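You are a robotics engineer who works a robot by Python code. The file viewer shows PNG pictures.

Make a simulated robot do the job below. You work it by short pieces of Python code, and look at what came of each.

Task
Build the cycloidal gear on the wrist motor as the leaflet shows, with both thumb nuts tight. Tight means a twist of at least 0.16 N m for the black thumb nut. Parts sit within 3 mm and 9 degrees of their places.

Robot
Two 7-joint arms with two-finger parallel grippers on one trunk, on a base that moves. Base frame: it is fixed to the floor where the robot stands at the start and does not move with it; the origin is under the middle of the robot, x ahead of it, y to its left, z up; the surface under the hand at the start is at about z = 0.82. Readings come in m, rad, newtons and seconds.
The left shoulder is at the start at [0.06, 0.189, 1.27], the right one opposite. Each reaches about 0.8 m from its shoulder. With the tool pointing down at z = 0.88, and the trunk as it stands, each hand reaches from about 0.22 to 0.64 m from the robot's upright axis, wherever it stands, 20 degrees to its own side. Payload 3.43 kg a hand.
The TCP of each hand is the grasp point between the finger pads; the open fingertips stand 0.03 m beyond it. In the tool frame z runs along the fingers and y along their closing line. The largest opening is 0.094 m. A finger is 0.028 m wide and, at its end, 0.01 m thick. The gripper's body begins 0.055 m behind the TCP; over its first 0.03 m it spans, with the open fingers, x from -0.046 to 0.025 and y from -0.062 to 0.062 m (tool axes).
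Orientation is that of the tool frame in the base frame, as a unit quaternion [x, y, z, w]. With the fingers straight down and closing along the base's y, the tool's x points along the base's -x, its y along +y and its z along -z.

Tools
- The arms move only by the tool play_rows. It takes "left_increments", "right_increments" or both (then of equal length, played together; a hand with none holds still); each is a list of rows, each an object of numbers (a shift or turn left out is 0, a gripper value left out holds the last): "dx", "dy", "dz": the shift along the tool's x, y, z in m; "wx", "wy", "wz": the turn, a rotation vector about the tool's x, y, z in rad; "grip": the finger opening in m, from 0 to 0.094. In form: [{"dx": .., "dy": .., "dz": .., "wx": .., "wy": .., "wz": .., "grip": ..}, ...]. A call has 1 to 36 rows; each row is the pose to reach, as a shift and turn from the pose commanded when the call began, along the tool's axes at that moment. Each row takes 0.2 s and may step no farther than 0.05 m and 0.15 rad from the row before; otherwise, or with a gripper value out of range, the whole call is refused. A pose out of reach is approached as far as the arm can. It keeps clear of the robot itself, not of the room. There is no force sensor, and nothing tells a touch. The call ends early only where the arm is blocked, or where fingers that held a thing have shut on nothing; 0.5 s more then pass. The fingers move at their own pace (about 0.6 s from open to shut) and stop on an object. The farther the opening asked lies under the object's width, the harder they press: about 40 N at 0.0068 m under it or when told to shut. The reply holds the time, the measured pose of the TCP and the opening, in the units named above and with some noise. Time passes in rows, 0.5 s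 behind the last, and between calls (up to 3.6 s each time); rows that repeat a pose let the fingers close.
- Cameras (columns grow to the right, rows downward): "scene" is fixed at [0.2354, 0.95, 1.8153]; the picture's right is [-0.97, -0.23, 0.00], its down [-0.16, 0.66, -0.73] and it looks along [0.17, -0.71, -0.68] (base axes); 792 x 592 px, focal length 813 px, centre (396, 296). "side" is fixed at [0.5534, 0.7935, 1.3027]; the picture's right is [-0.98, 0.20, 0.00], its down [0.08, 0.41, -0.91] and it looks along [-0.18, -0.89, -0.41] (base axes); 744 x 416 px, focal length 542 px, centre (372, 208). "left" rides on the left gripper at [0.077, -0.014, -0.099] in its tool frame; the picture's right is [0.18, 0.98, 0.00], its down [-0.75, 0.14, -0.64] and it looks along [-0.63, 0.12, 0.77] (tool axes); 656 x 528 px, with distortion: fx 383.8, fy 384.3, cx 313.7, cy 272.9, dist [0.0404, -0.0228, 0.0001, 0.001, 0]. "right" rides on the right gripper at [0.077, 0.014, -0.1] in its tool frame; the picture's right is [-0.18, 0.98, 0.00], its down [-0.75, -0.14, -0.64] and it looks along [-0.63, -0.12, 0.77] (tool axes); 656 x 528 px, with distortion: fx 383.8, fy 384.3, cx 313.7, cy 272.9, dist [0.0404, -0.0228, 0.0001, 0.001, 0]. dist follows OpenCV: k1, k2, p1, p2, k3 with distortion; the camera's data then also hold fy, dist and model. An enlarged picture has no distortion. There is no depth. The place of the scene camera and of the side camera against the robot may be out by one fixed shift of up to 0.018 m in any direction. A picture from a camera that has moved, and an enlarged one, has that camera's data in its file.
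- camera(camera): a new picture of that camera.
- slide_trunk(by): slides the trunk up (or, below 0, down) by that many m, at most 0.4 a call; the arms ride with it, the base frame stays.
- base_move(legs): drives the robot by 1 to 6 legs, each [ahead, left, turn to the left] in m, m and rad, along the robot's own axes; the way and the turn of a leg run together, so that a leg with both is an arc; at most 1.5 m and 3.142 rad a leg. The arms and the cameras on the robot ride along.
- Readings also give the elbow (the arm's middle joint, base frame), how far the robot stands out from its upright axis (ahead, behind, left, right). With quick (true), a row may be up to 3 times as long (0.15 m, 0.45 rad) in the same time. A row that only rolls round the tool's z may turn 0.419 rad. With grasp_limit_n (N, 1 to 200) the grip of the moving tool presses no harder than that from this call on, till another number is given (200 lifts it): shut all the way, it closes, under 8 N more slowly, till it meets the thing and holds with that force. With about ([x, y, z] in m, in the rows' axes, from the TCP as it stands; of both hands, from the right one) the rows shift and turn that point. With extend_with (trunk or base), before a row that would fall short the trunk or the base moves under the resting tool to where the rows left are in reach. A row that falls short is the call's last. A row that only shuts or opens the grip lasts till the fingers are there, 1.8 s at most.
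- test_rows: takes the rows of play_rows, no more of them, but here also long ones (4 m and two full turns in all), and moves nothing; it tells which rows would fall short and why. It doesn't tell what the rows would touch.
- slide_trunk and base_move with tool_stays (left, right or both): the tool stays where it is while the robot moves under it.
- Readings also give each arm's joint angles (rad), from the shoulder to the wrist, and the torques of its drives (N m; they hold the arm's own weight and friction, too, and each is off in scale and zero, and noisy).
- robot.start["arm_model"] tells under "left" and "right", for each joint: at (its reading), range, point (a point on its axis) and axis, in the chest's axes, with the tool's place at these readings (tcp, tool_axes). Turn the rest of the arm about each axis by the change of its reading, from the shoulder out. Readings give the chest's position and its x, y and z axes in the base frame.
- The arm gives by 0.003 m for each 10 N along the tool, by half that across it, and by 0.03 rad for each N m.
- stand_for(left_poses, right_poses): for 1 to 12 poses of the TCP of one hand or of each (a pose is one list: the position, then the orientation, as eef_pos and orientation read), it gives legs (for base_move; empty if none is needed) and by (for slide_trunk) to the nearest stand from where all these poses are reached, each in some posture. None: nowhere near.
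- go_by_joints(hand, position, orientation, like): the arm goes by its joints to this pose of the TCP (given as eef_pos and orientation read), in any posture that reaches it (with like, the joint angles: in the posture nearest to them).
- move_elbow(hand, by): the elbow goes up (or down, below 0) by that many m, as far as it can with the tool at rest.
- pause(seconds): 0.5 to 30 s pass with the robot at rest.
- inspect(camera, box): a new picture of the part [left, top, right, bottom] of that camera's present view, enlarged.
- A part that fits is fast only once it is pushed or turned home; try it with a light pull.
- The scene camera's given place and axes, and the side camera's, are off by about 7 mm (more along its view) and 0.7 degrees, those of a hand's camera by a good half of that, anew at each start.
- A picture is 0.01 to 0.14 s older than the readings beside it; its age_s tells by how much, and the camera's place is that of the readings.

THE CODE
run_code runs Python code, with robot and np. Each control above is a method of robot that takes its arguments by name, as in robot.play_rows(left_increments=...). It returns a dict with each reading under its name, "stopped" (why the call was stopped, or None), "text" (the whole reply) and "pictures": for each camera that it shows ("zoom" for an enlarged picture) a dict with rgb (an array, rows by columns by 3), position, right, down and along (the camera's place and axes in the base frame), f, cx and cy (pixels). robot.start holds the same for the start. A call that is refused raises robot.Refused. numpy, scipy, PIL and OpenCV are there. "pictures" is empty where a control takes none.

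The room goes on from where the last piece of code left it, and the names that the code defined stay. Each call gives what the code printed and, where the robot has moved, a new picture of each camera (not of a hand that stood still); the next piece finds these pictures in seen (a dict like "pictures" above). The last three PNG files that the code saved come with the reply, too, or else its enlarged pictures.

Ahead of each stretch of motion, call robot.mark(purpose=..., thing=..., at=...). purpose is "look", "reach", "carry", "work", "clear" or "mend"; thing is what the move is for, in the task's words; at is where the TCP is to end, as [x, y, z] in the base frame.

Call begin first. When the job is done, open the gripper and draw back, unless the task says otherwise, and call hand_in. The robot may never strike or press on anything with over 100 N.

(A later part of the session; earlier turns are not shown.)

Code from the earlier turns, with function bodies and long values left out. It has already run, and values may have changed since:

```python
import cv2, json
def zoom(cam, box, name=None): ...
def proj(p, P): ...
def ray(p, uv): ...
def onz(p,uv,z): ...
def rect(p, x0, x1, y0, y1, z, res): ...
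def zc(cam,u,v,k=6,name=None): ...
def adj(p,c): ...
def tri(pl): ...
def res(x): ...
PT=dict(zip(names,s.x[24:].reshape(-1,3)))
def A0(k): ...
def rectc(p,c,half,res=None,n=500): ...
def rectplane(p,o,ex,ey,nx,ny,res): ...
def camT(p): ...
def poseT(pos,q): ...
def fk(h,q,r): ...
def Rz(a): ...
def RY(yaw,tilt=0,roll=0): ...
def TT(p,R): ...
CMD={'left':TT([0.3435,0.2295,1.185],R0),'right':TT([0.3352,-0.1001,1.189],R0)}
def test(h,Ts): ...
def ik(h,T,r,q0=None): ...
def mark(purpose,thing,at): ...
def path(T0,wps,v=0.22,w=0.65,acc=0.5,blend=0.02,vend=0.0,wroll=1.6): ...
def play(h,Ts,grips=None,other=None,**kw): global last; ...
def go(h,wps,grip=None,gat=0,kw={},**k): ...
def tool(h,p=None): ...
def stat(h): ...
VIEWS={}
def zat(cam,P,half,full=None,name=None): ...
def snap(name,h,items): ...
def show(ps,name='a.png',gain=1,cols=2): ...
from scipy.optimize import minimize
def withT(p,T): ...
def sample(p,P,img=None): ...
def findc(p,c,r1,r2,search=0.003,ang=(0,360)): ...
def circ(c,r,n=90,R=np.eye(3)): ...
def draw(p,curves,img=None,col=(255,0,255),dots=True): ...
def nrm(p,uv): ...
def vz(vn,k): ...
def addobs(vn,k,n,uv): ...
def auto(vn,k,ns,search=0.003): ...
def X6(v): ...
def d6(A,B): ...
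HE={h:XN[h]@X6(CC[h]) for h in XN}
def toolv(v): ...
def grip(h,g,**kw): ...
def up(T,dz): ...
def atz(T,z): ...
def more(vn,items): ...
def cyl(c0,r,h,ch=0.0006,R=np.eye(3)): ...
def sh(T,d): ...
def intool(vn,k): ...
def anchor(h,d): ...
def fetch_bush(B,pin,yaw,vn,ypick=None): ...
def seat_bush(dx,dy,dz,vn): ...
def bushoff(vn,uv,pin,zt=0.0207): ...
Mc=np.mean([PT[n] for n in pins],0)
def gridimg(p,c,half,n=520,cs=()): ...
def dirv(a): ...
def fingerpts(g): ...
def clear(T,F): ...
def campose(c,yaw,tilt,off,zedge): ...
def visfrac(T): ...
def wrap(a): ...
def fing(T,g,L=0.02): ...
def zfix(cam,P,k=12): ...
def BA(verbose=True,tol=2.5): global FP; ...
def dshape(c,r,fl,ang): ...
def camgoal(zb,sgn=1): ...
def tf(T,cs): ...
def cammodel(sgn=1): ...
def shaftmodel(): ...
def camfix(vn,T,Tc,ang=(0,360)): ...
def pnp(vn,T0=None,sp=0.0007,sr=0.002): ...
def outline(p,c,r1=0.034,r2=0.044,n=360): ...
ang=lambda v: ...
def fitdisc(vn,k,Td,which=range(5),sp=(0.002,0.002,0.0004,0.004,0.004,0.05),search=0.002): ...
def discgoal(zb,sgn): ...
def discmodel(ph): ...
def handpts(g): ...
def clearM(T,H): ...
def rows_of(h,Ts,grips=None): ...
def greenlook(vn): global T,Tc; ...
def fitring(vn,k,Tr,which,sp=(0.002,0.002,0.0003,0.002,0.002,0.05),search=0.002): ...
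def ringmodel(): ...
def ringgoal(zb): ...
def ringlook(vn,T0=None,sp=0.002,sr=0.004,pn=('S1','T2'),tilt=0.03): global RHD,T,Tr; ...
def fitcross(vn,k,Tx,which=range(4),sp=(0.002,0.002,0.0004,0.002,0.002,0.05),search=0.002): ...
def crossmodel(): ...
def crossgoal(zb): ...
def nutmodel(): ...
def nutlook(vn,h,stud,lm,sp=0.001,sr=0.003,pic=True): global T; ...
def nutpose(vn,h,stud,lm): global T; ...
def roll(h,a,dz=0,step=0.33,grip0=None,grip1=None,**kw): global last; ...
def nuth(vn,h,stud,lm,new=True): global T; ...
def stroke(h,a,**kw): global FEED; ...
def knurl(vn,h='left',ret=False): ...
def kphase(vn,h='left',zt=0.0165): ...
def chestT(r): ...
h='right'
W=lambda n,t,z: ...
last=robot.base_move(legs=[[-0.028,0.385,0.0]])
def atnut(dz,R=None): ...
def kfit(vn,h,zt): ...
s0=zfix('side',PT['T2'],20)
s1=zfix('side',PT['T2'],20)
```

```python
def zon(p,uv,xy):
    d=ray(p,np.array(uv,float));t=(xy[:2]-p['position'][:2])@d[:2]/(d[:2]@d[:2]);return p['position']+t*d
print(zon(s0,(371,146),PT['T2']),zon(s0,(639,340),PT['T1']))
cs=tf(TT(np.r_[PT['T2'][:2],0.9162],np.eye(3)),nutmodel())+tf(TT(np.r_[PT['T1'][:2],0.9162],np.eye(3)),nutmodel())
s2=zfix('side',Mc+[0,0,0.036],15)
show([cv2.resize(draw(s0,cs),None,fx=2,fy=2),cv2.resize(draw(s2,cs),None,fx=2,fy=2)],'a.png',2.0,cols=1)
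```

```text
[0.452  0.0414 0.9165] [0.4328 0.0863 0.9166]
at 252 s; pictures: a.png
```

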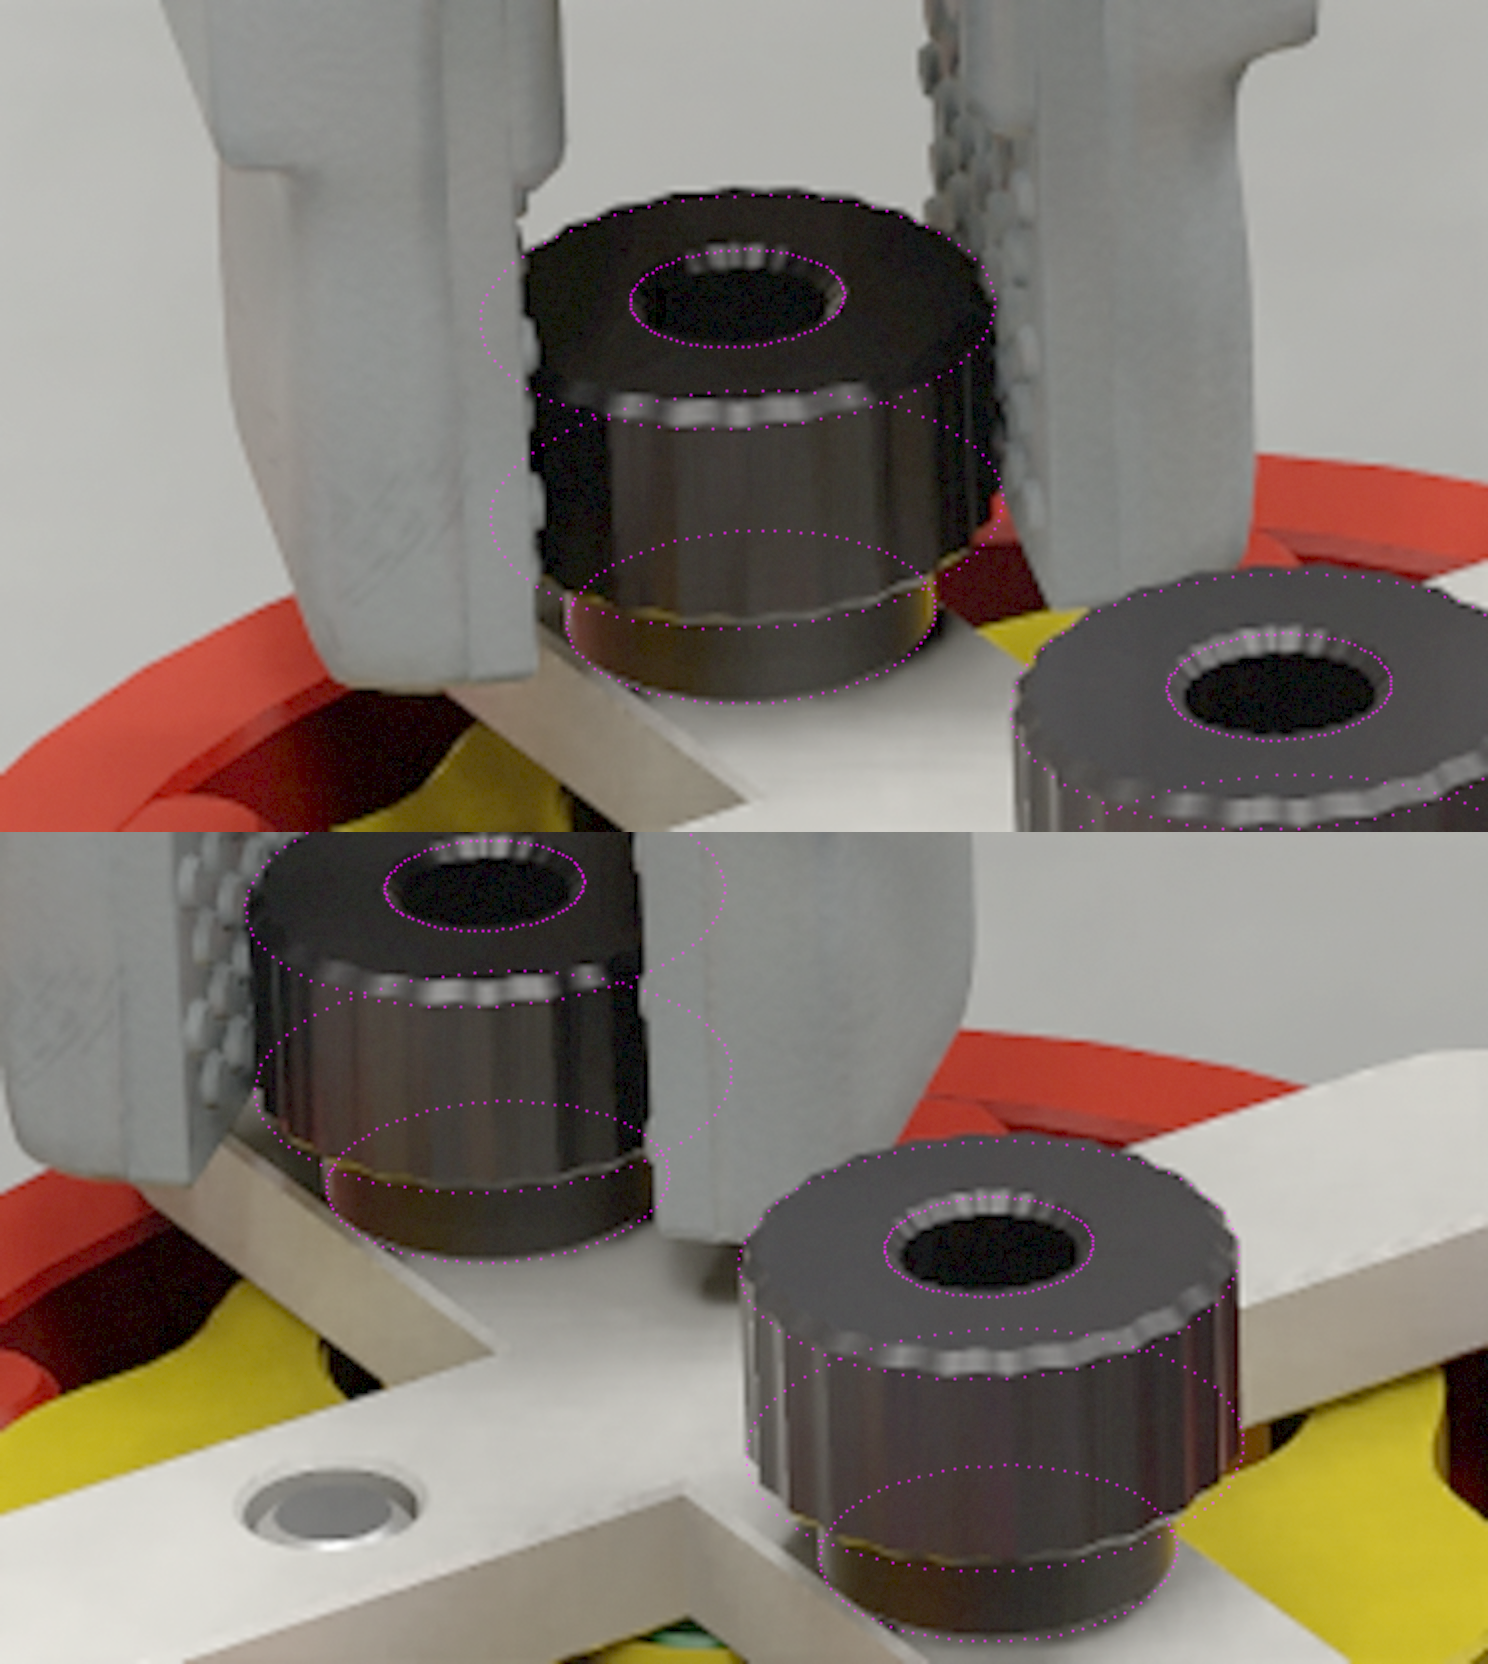

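```python
pk=[0.41,-0.14,1.10]
mark('clear','second black thumb nut',pk)
T0=CMD[h].copy();T1=T0.copy();T1[2,3]=0.998
Ts=path(T0,[T1,TT(pk,T0[:3,:3])],v=0.22,w=0.7,blend=0.025)
r=test(h,[T0]+Ts);print(len(Ts),r)
if r.startswith('every'):
    play(h,[T0]+Ts,[0.033]+[0.033 if T[2,3]<0.99 else 0.07 for T in Ts]);stat(h);print(last['text'])
    s3=zfix('side',PT['T2'],20)
    show([zfix('side',Mc+[0,0,0.02],7),zfix('scene',Mc+[0,0,0.02],8),s1,s3],'a.png',1.5)
```

```text
10 every row is in reach
right cmd [ 0.41 -0.14  1.1 ] cam [ 0.4101 -0.1434  1.0992] read [0.4096, -0.1417, 1.1006] dmm [ 0.0613 -3.4304 -0.8215] drot [-0.0008  0.0015 -0.0006] grip 0.0695 tq [-0.23, -6.61, -7.09, -3.27, -0.06, 0.01, -0.04]
t: 255.1
left_eef_pos: [0.4393, 0.3133, 1.1187]
left_orientation: [0.706, 0.708, 0.0, -0.001]
left_gripper_width: 0.0702
left_joint angles: [0.34, 0.23, 0.517, 1.754, 0.002, 0.639, -1.918]
left_joint torques: [0.06, -7.36, -7.31, -2.79, 0.0, -0.11, 0.03]
left_elbow: [0.2595, 0.2468, 1.5245]
right_eef_pos: [0.4096, -0.1417, 1.1006]
right_orientation: [0.841, 0.54, -0.001, 0.0]
right_gripper_width: 0.0695
right_joint angles: [-0.141, 0.164, 0.534, 1.969, -0.002, 0.475, 2.147]
right_joint torques: [-0.23, -6.61, -7.09, -3.27, -0.06, 0.01, -0.04]
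right_elbow: [0.2583, -0.165, 1.534]
right joints allow a turn about the tool's z of: [0.873, -5.061]
trunk travel left (down, up): [-0.845, 0.145]
robot x, y, heading: [0.0407, 0.0016, 0.008]
stands out: [0.452, 0.247, 0.414, 0.262]
chest position: [0.0434, 0.0023, 1.2732]
chest axes: [[1.0, 0.0065, -0.0014], [-0.0065, 1.0, -0.0005], [0.0014, 0.0005, 1.0]]
at 255 s; pictures: scene, right, side, a.png
```

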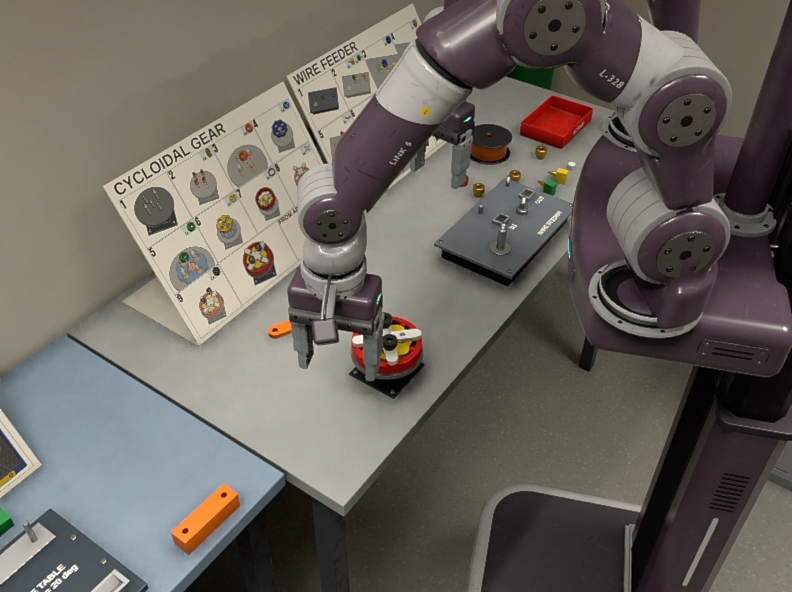

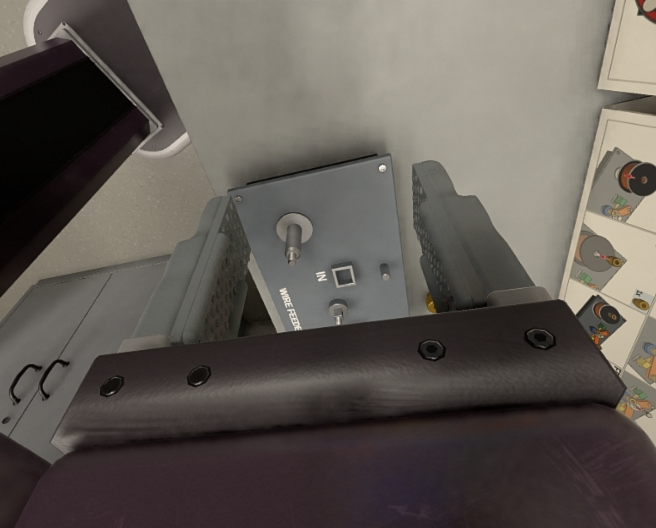

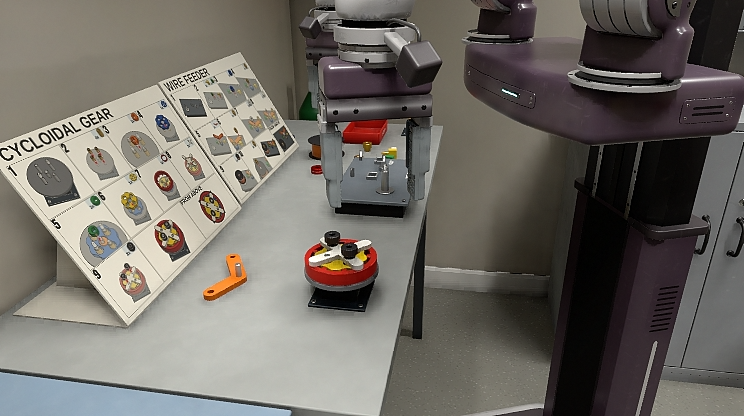

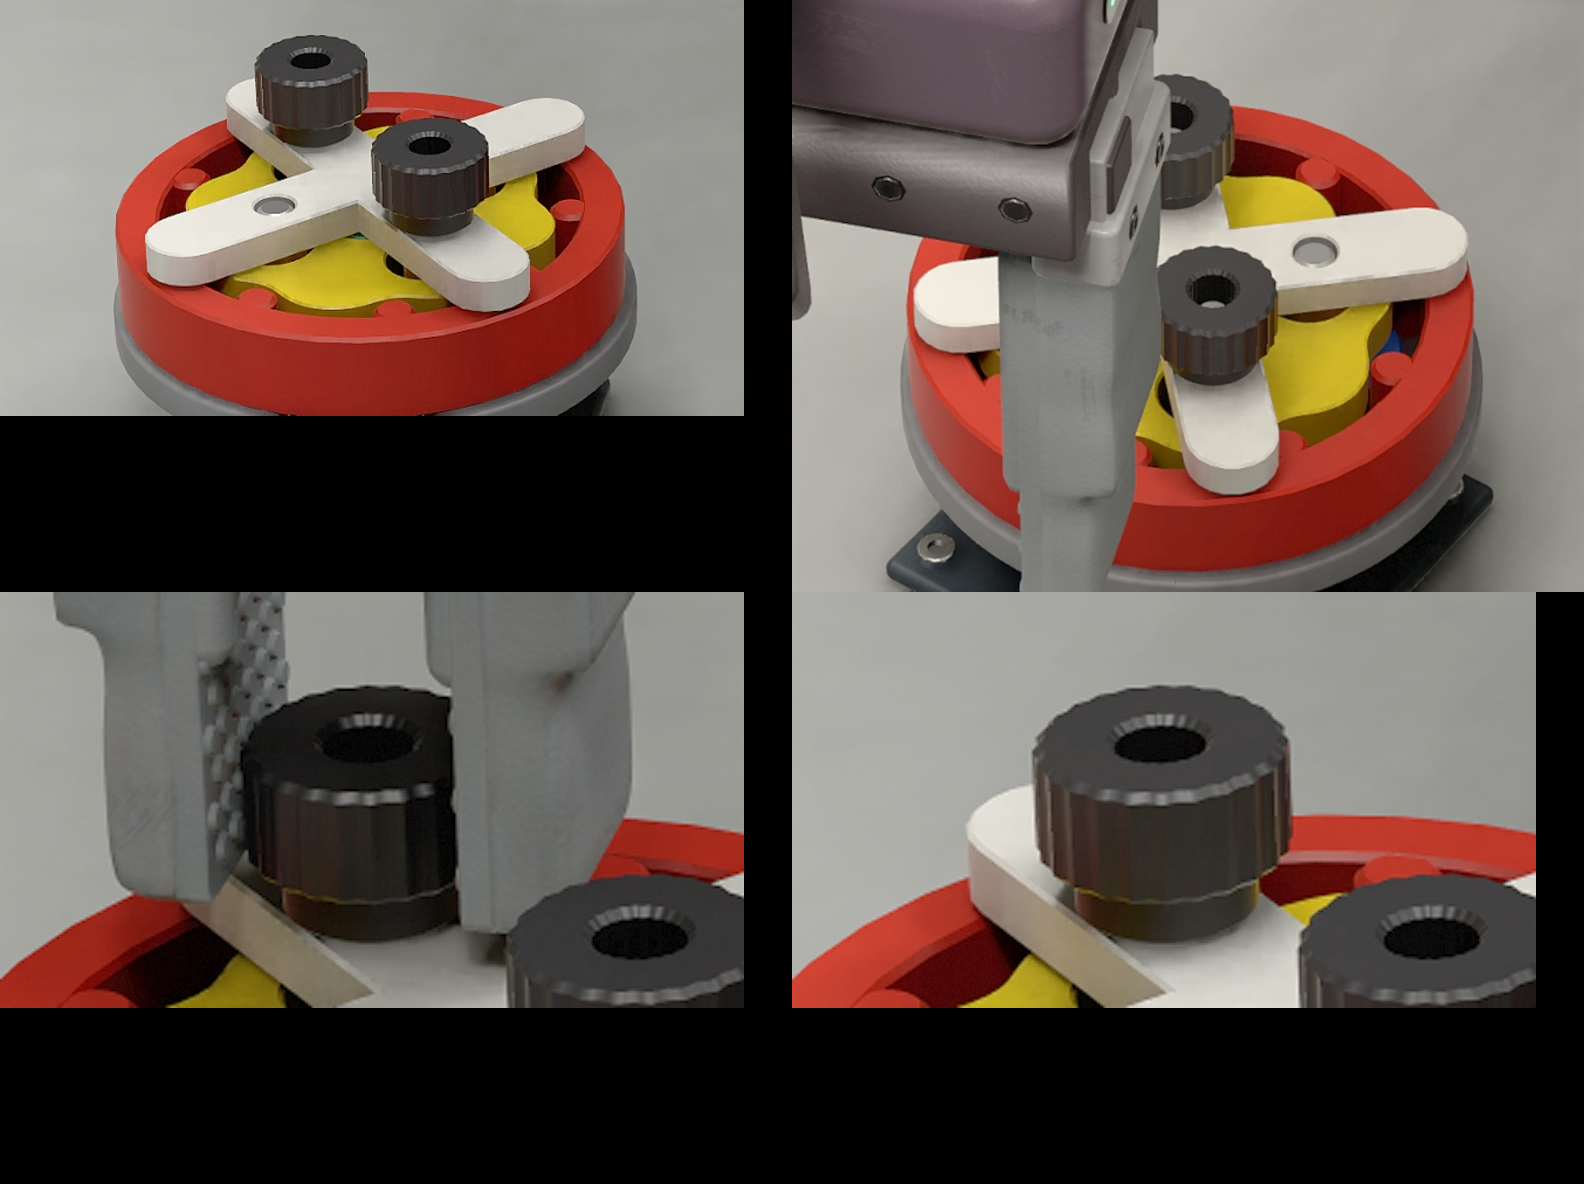

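```python
a=zoom('side',[140,178,250,262]);b=zoom('side',[95,252,175,310])
show([a,b,vz('R44','m'),zat('left',Mc+[0,0,0.02],0.06)],'a.png',1.2)
show([robot.start['pictures']['side'],robot.camera(camera='side')['pictures']['side'],robot.start['pictures']['scene'],robot.camera(camera='scene')['pictures']['scene']],'b.png',1.1)
```

```text
at 255 s; pictures: a.png, b.png
```

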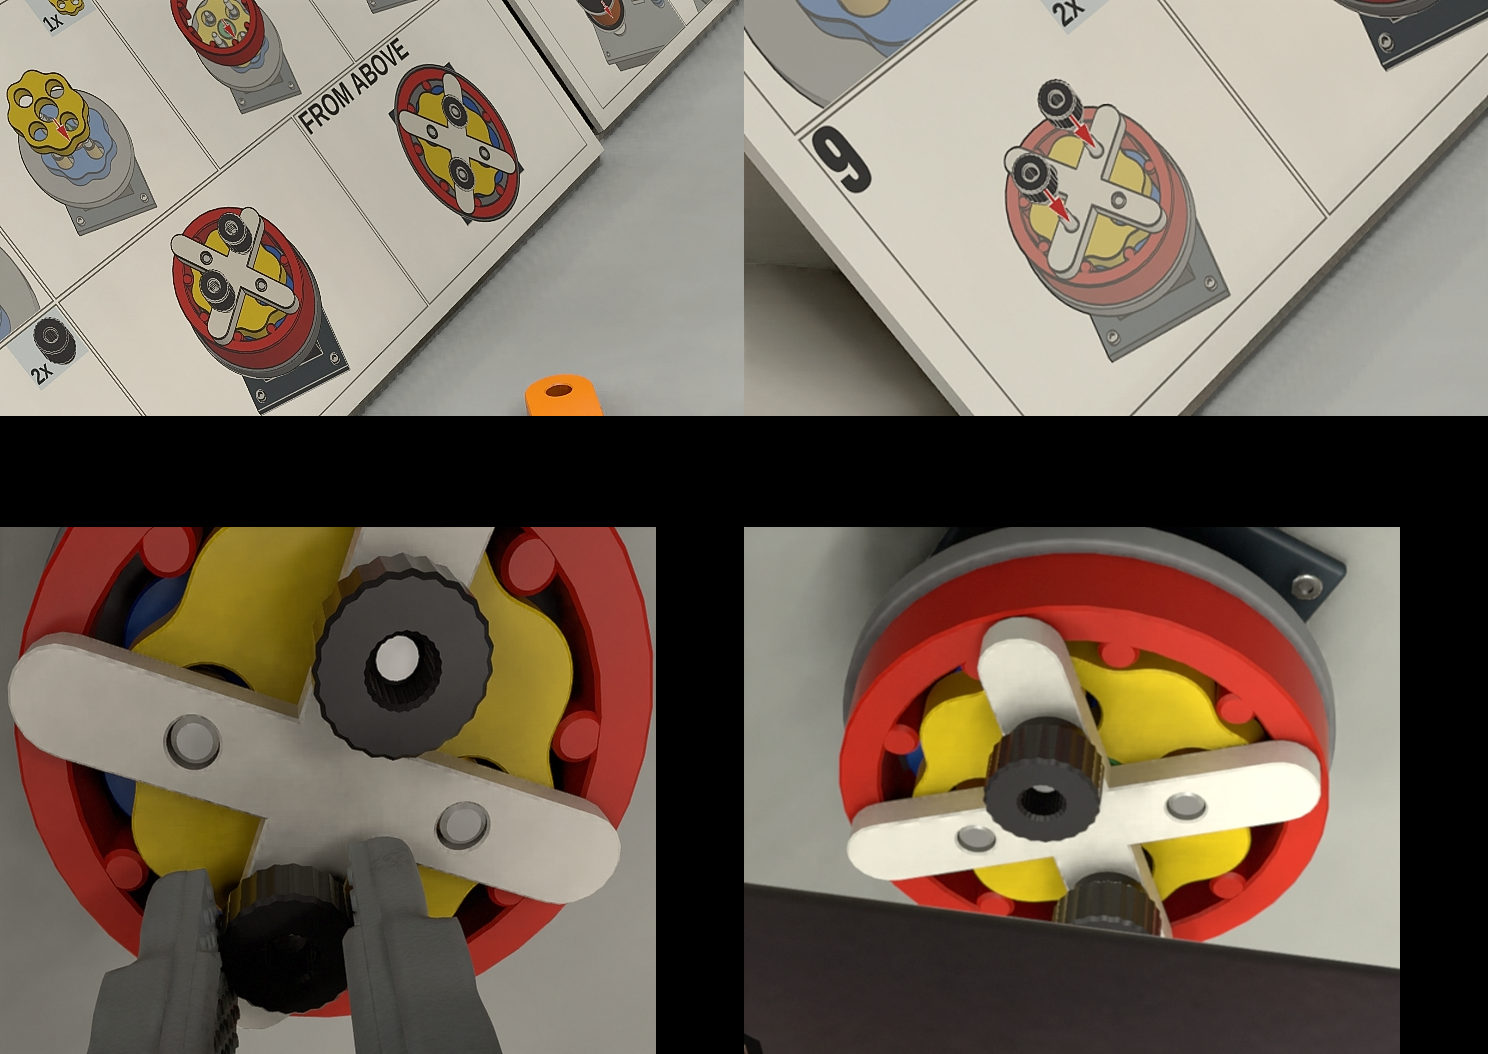

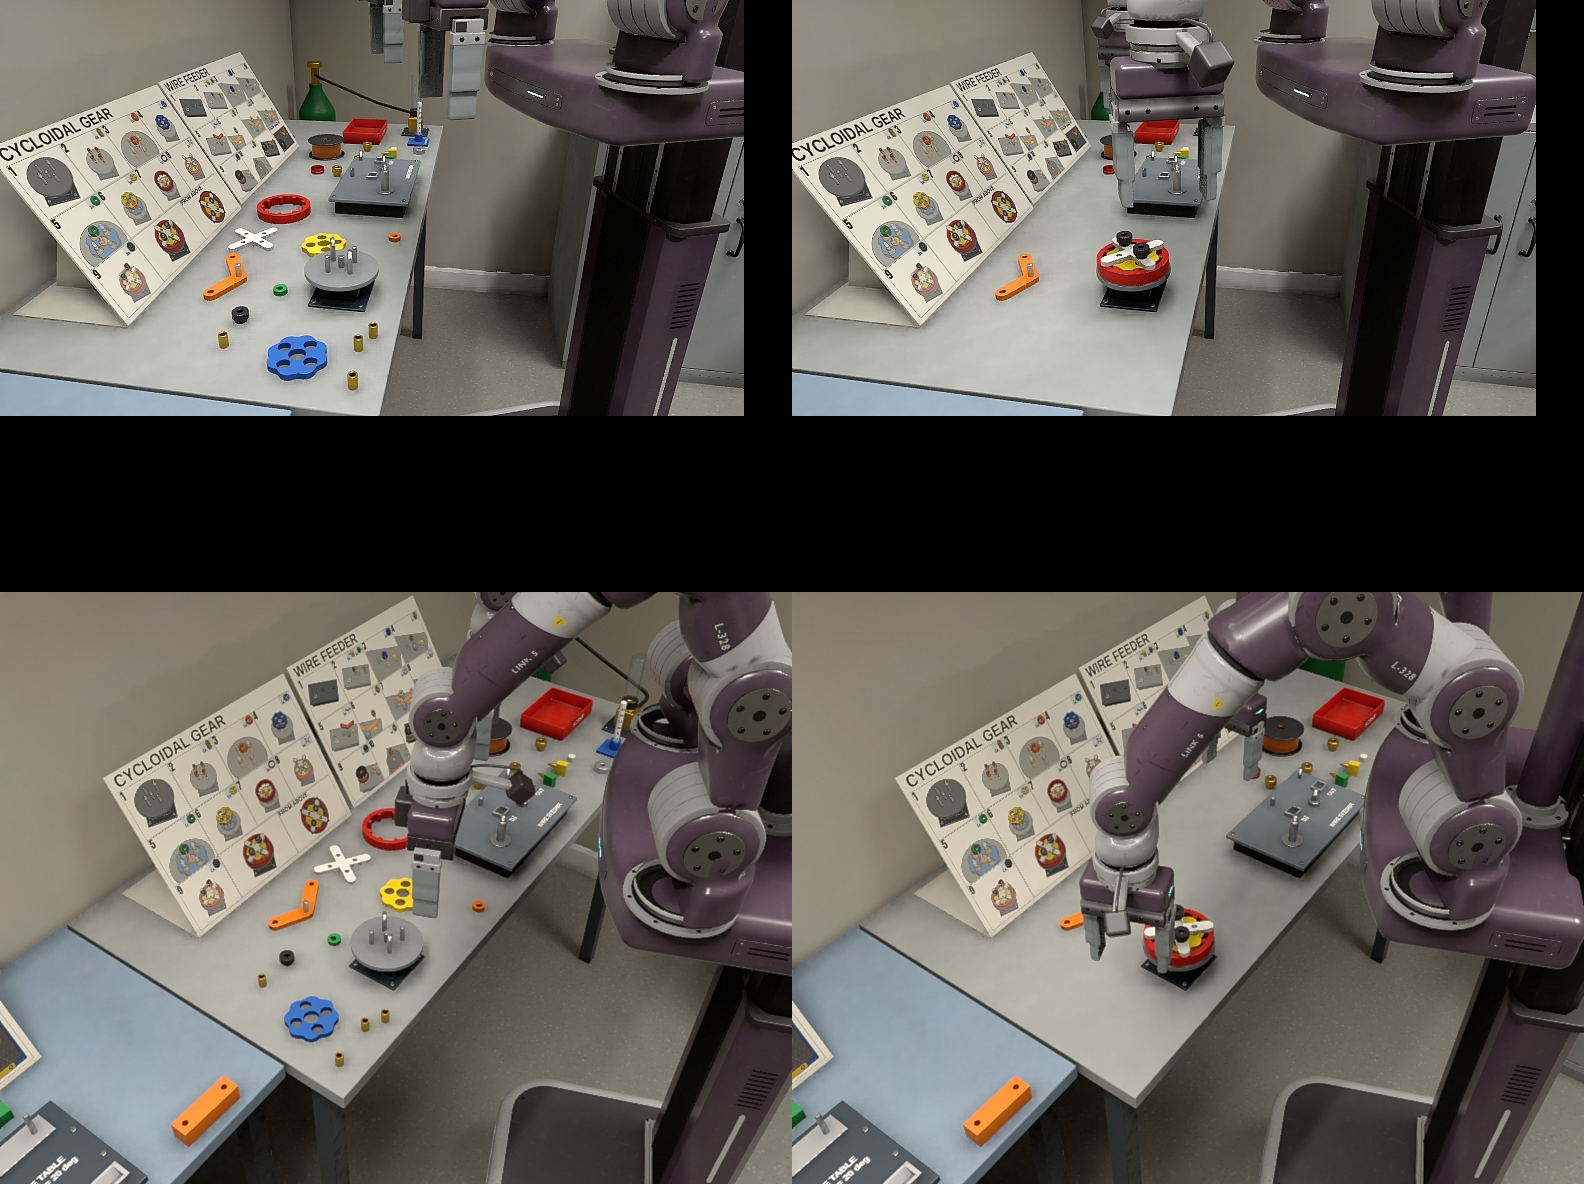

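Request:
hand_in()

```text
Handed in.
```

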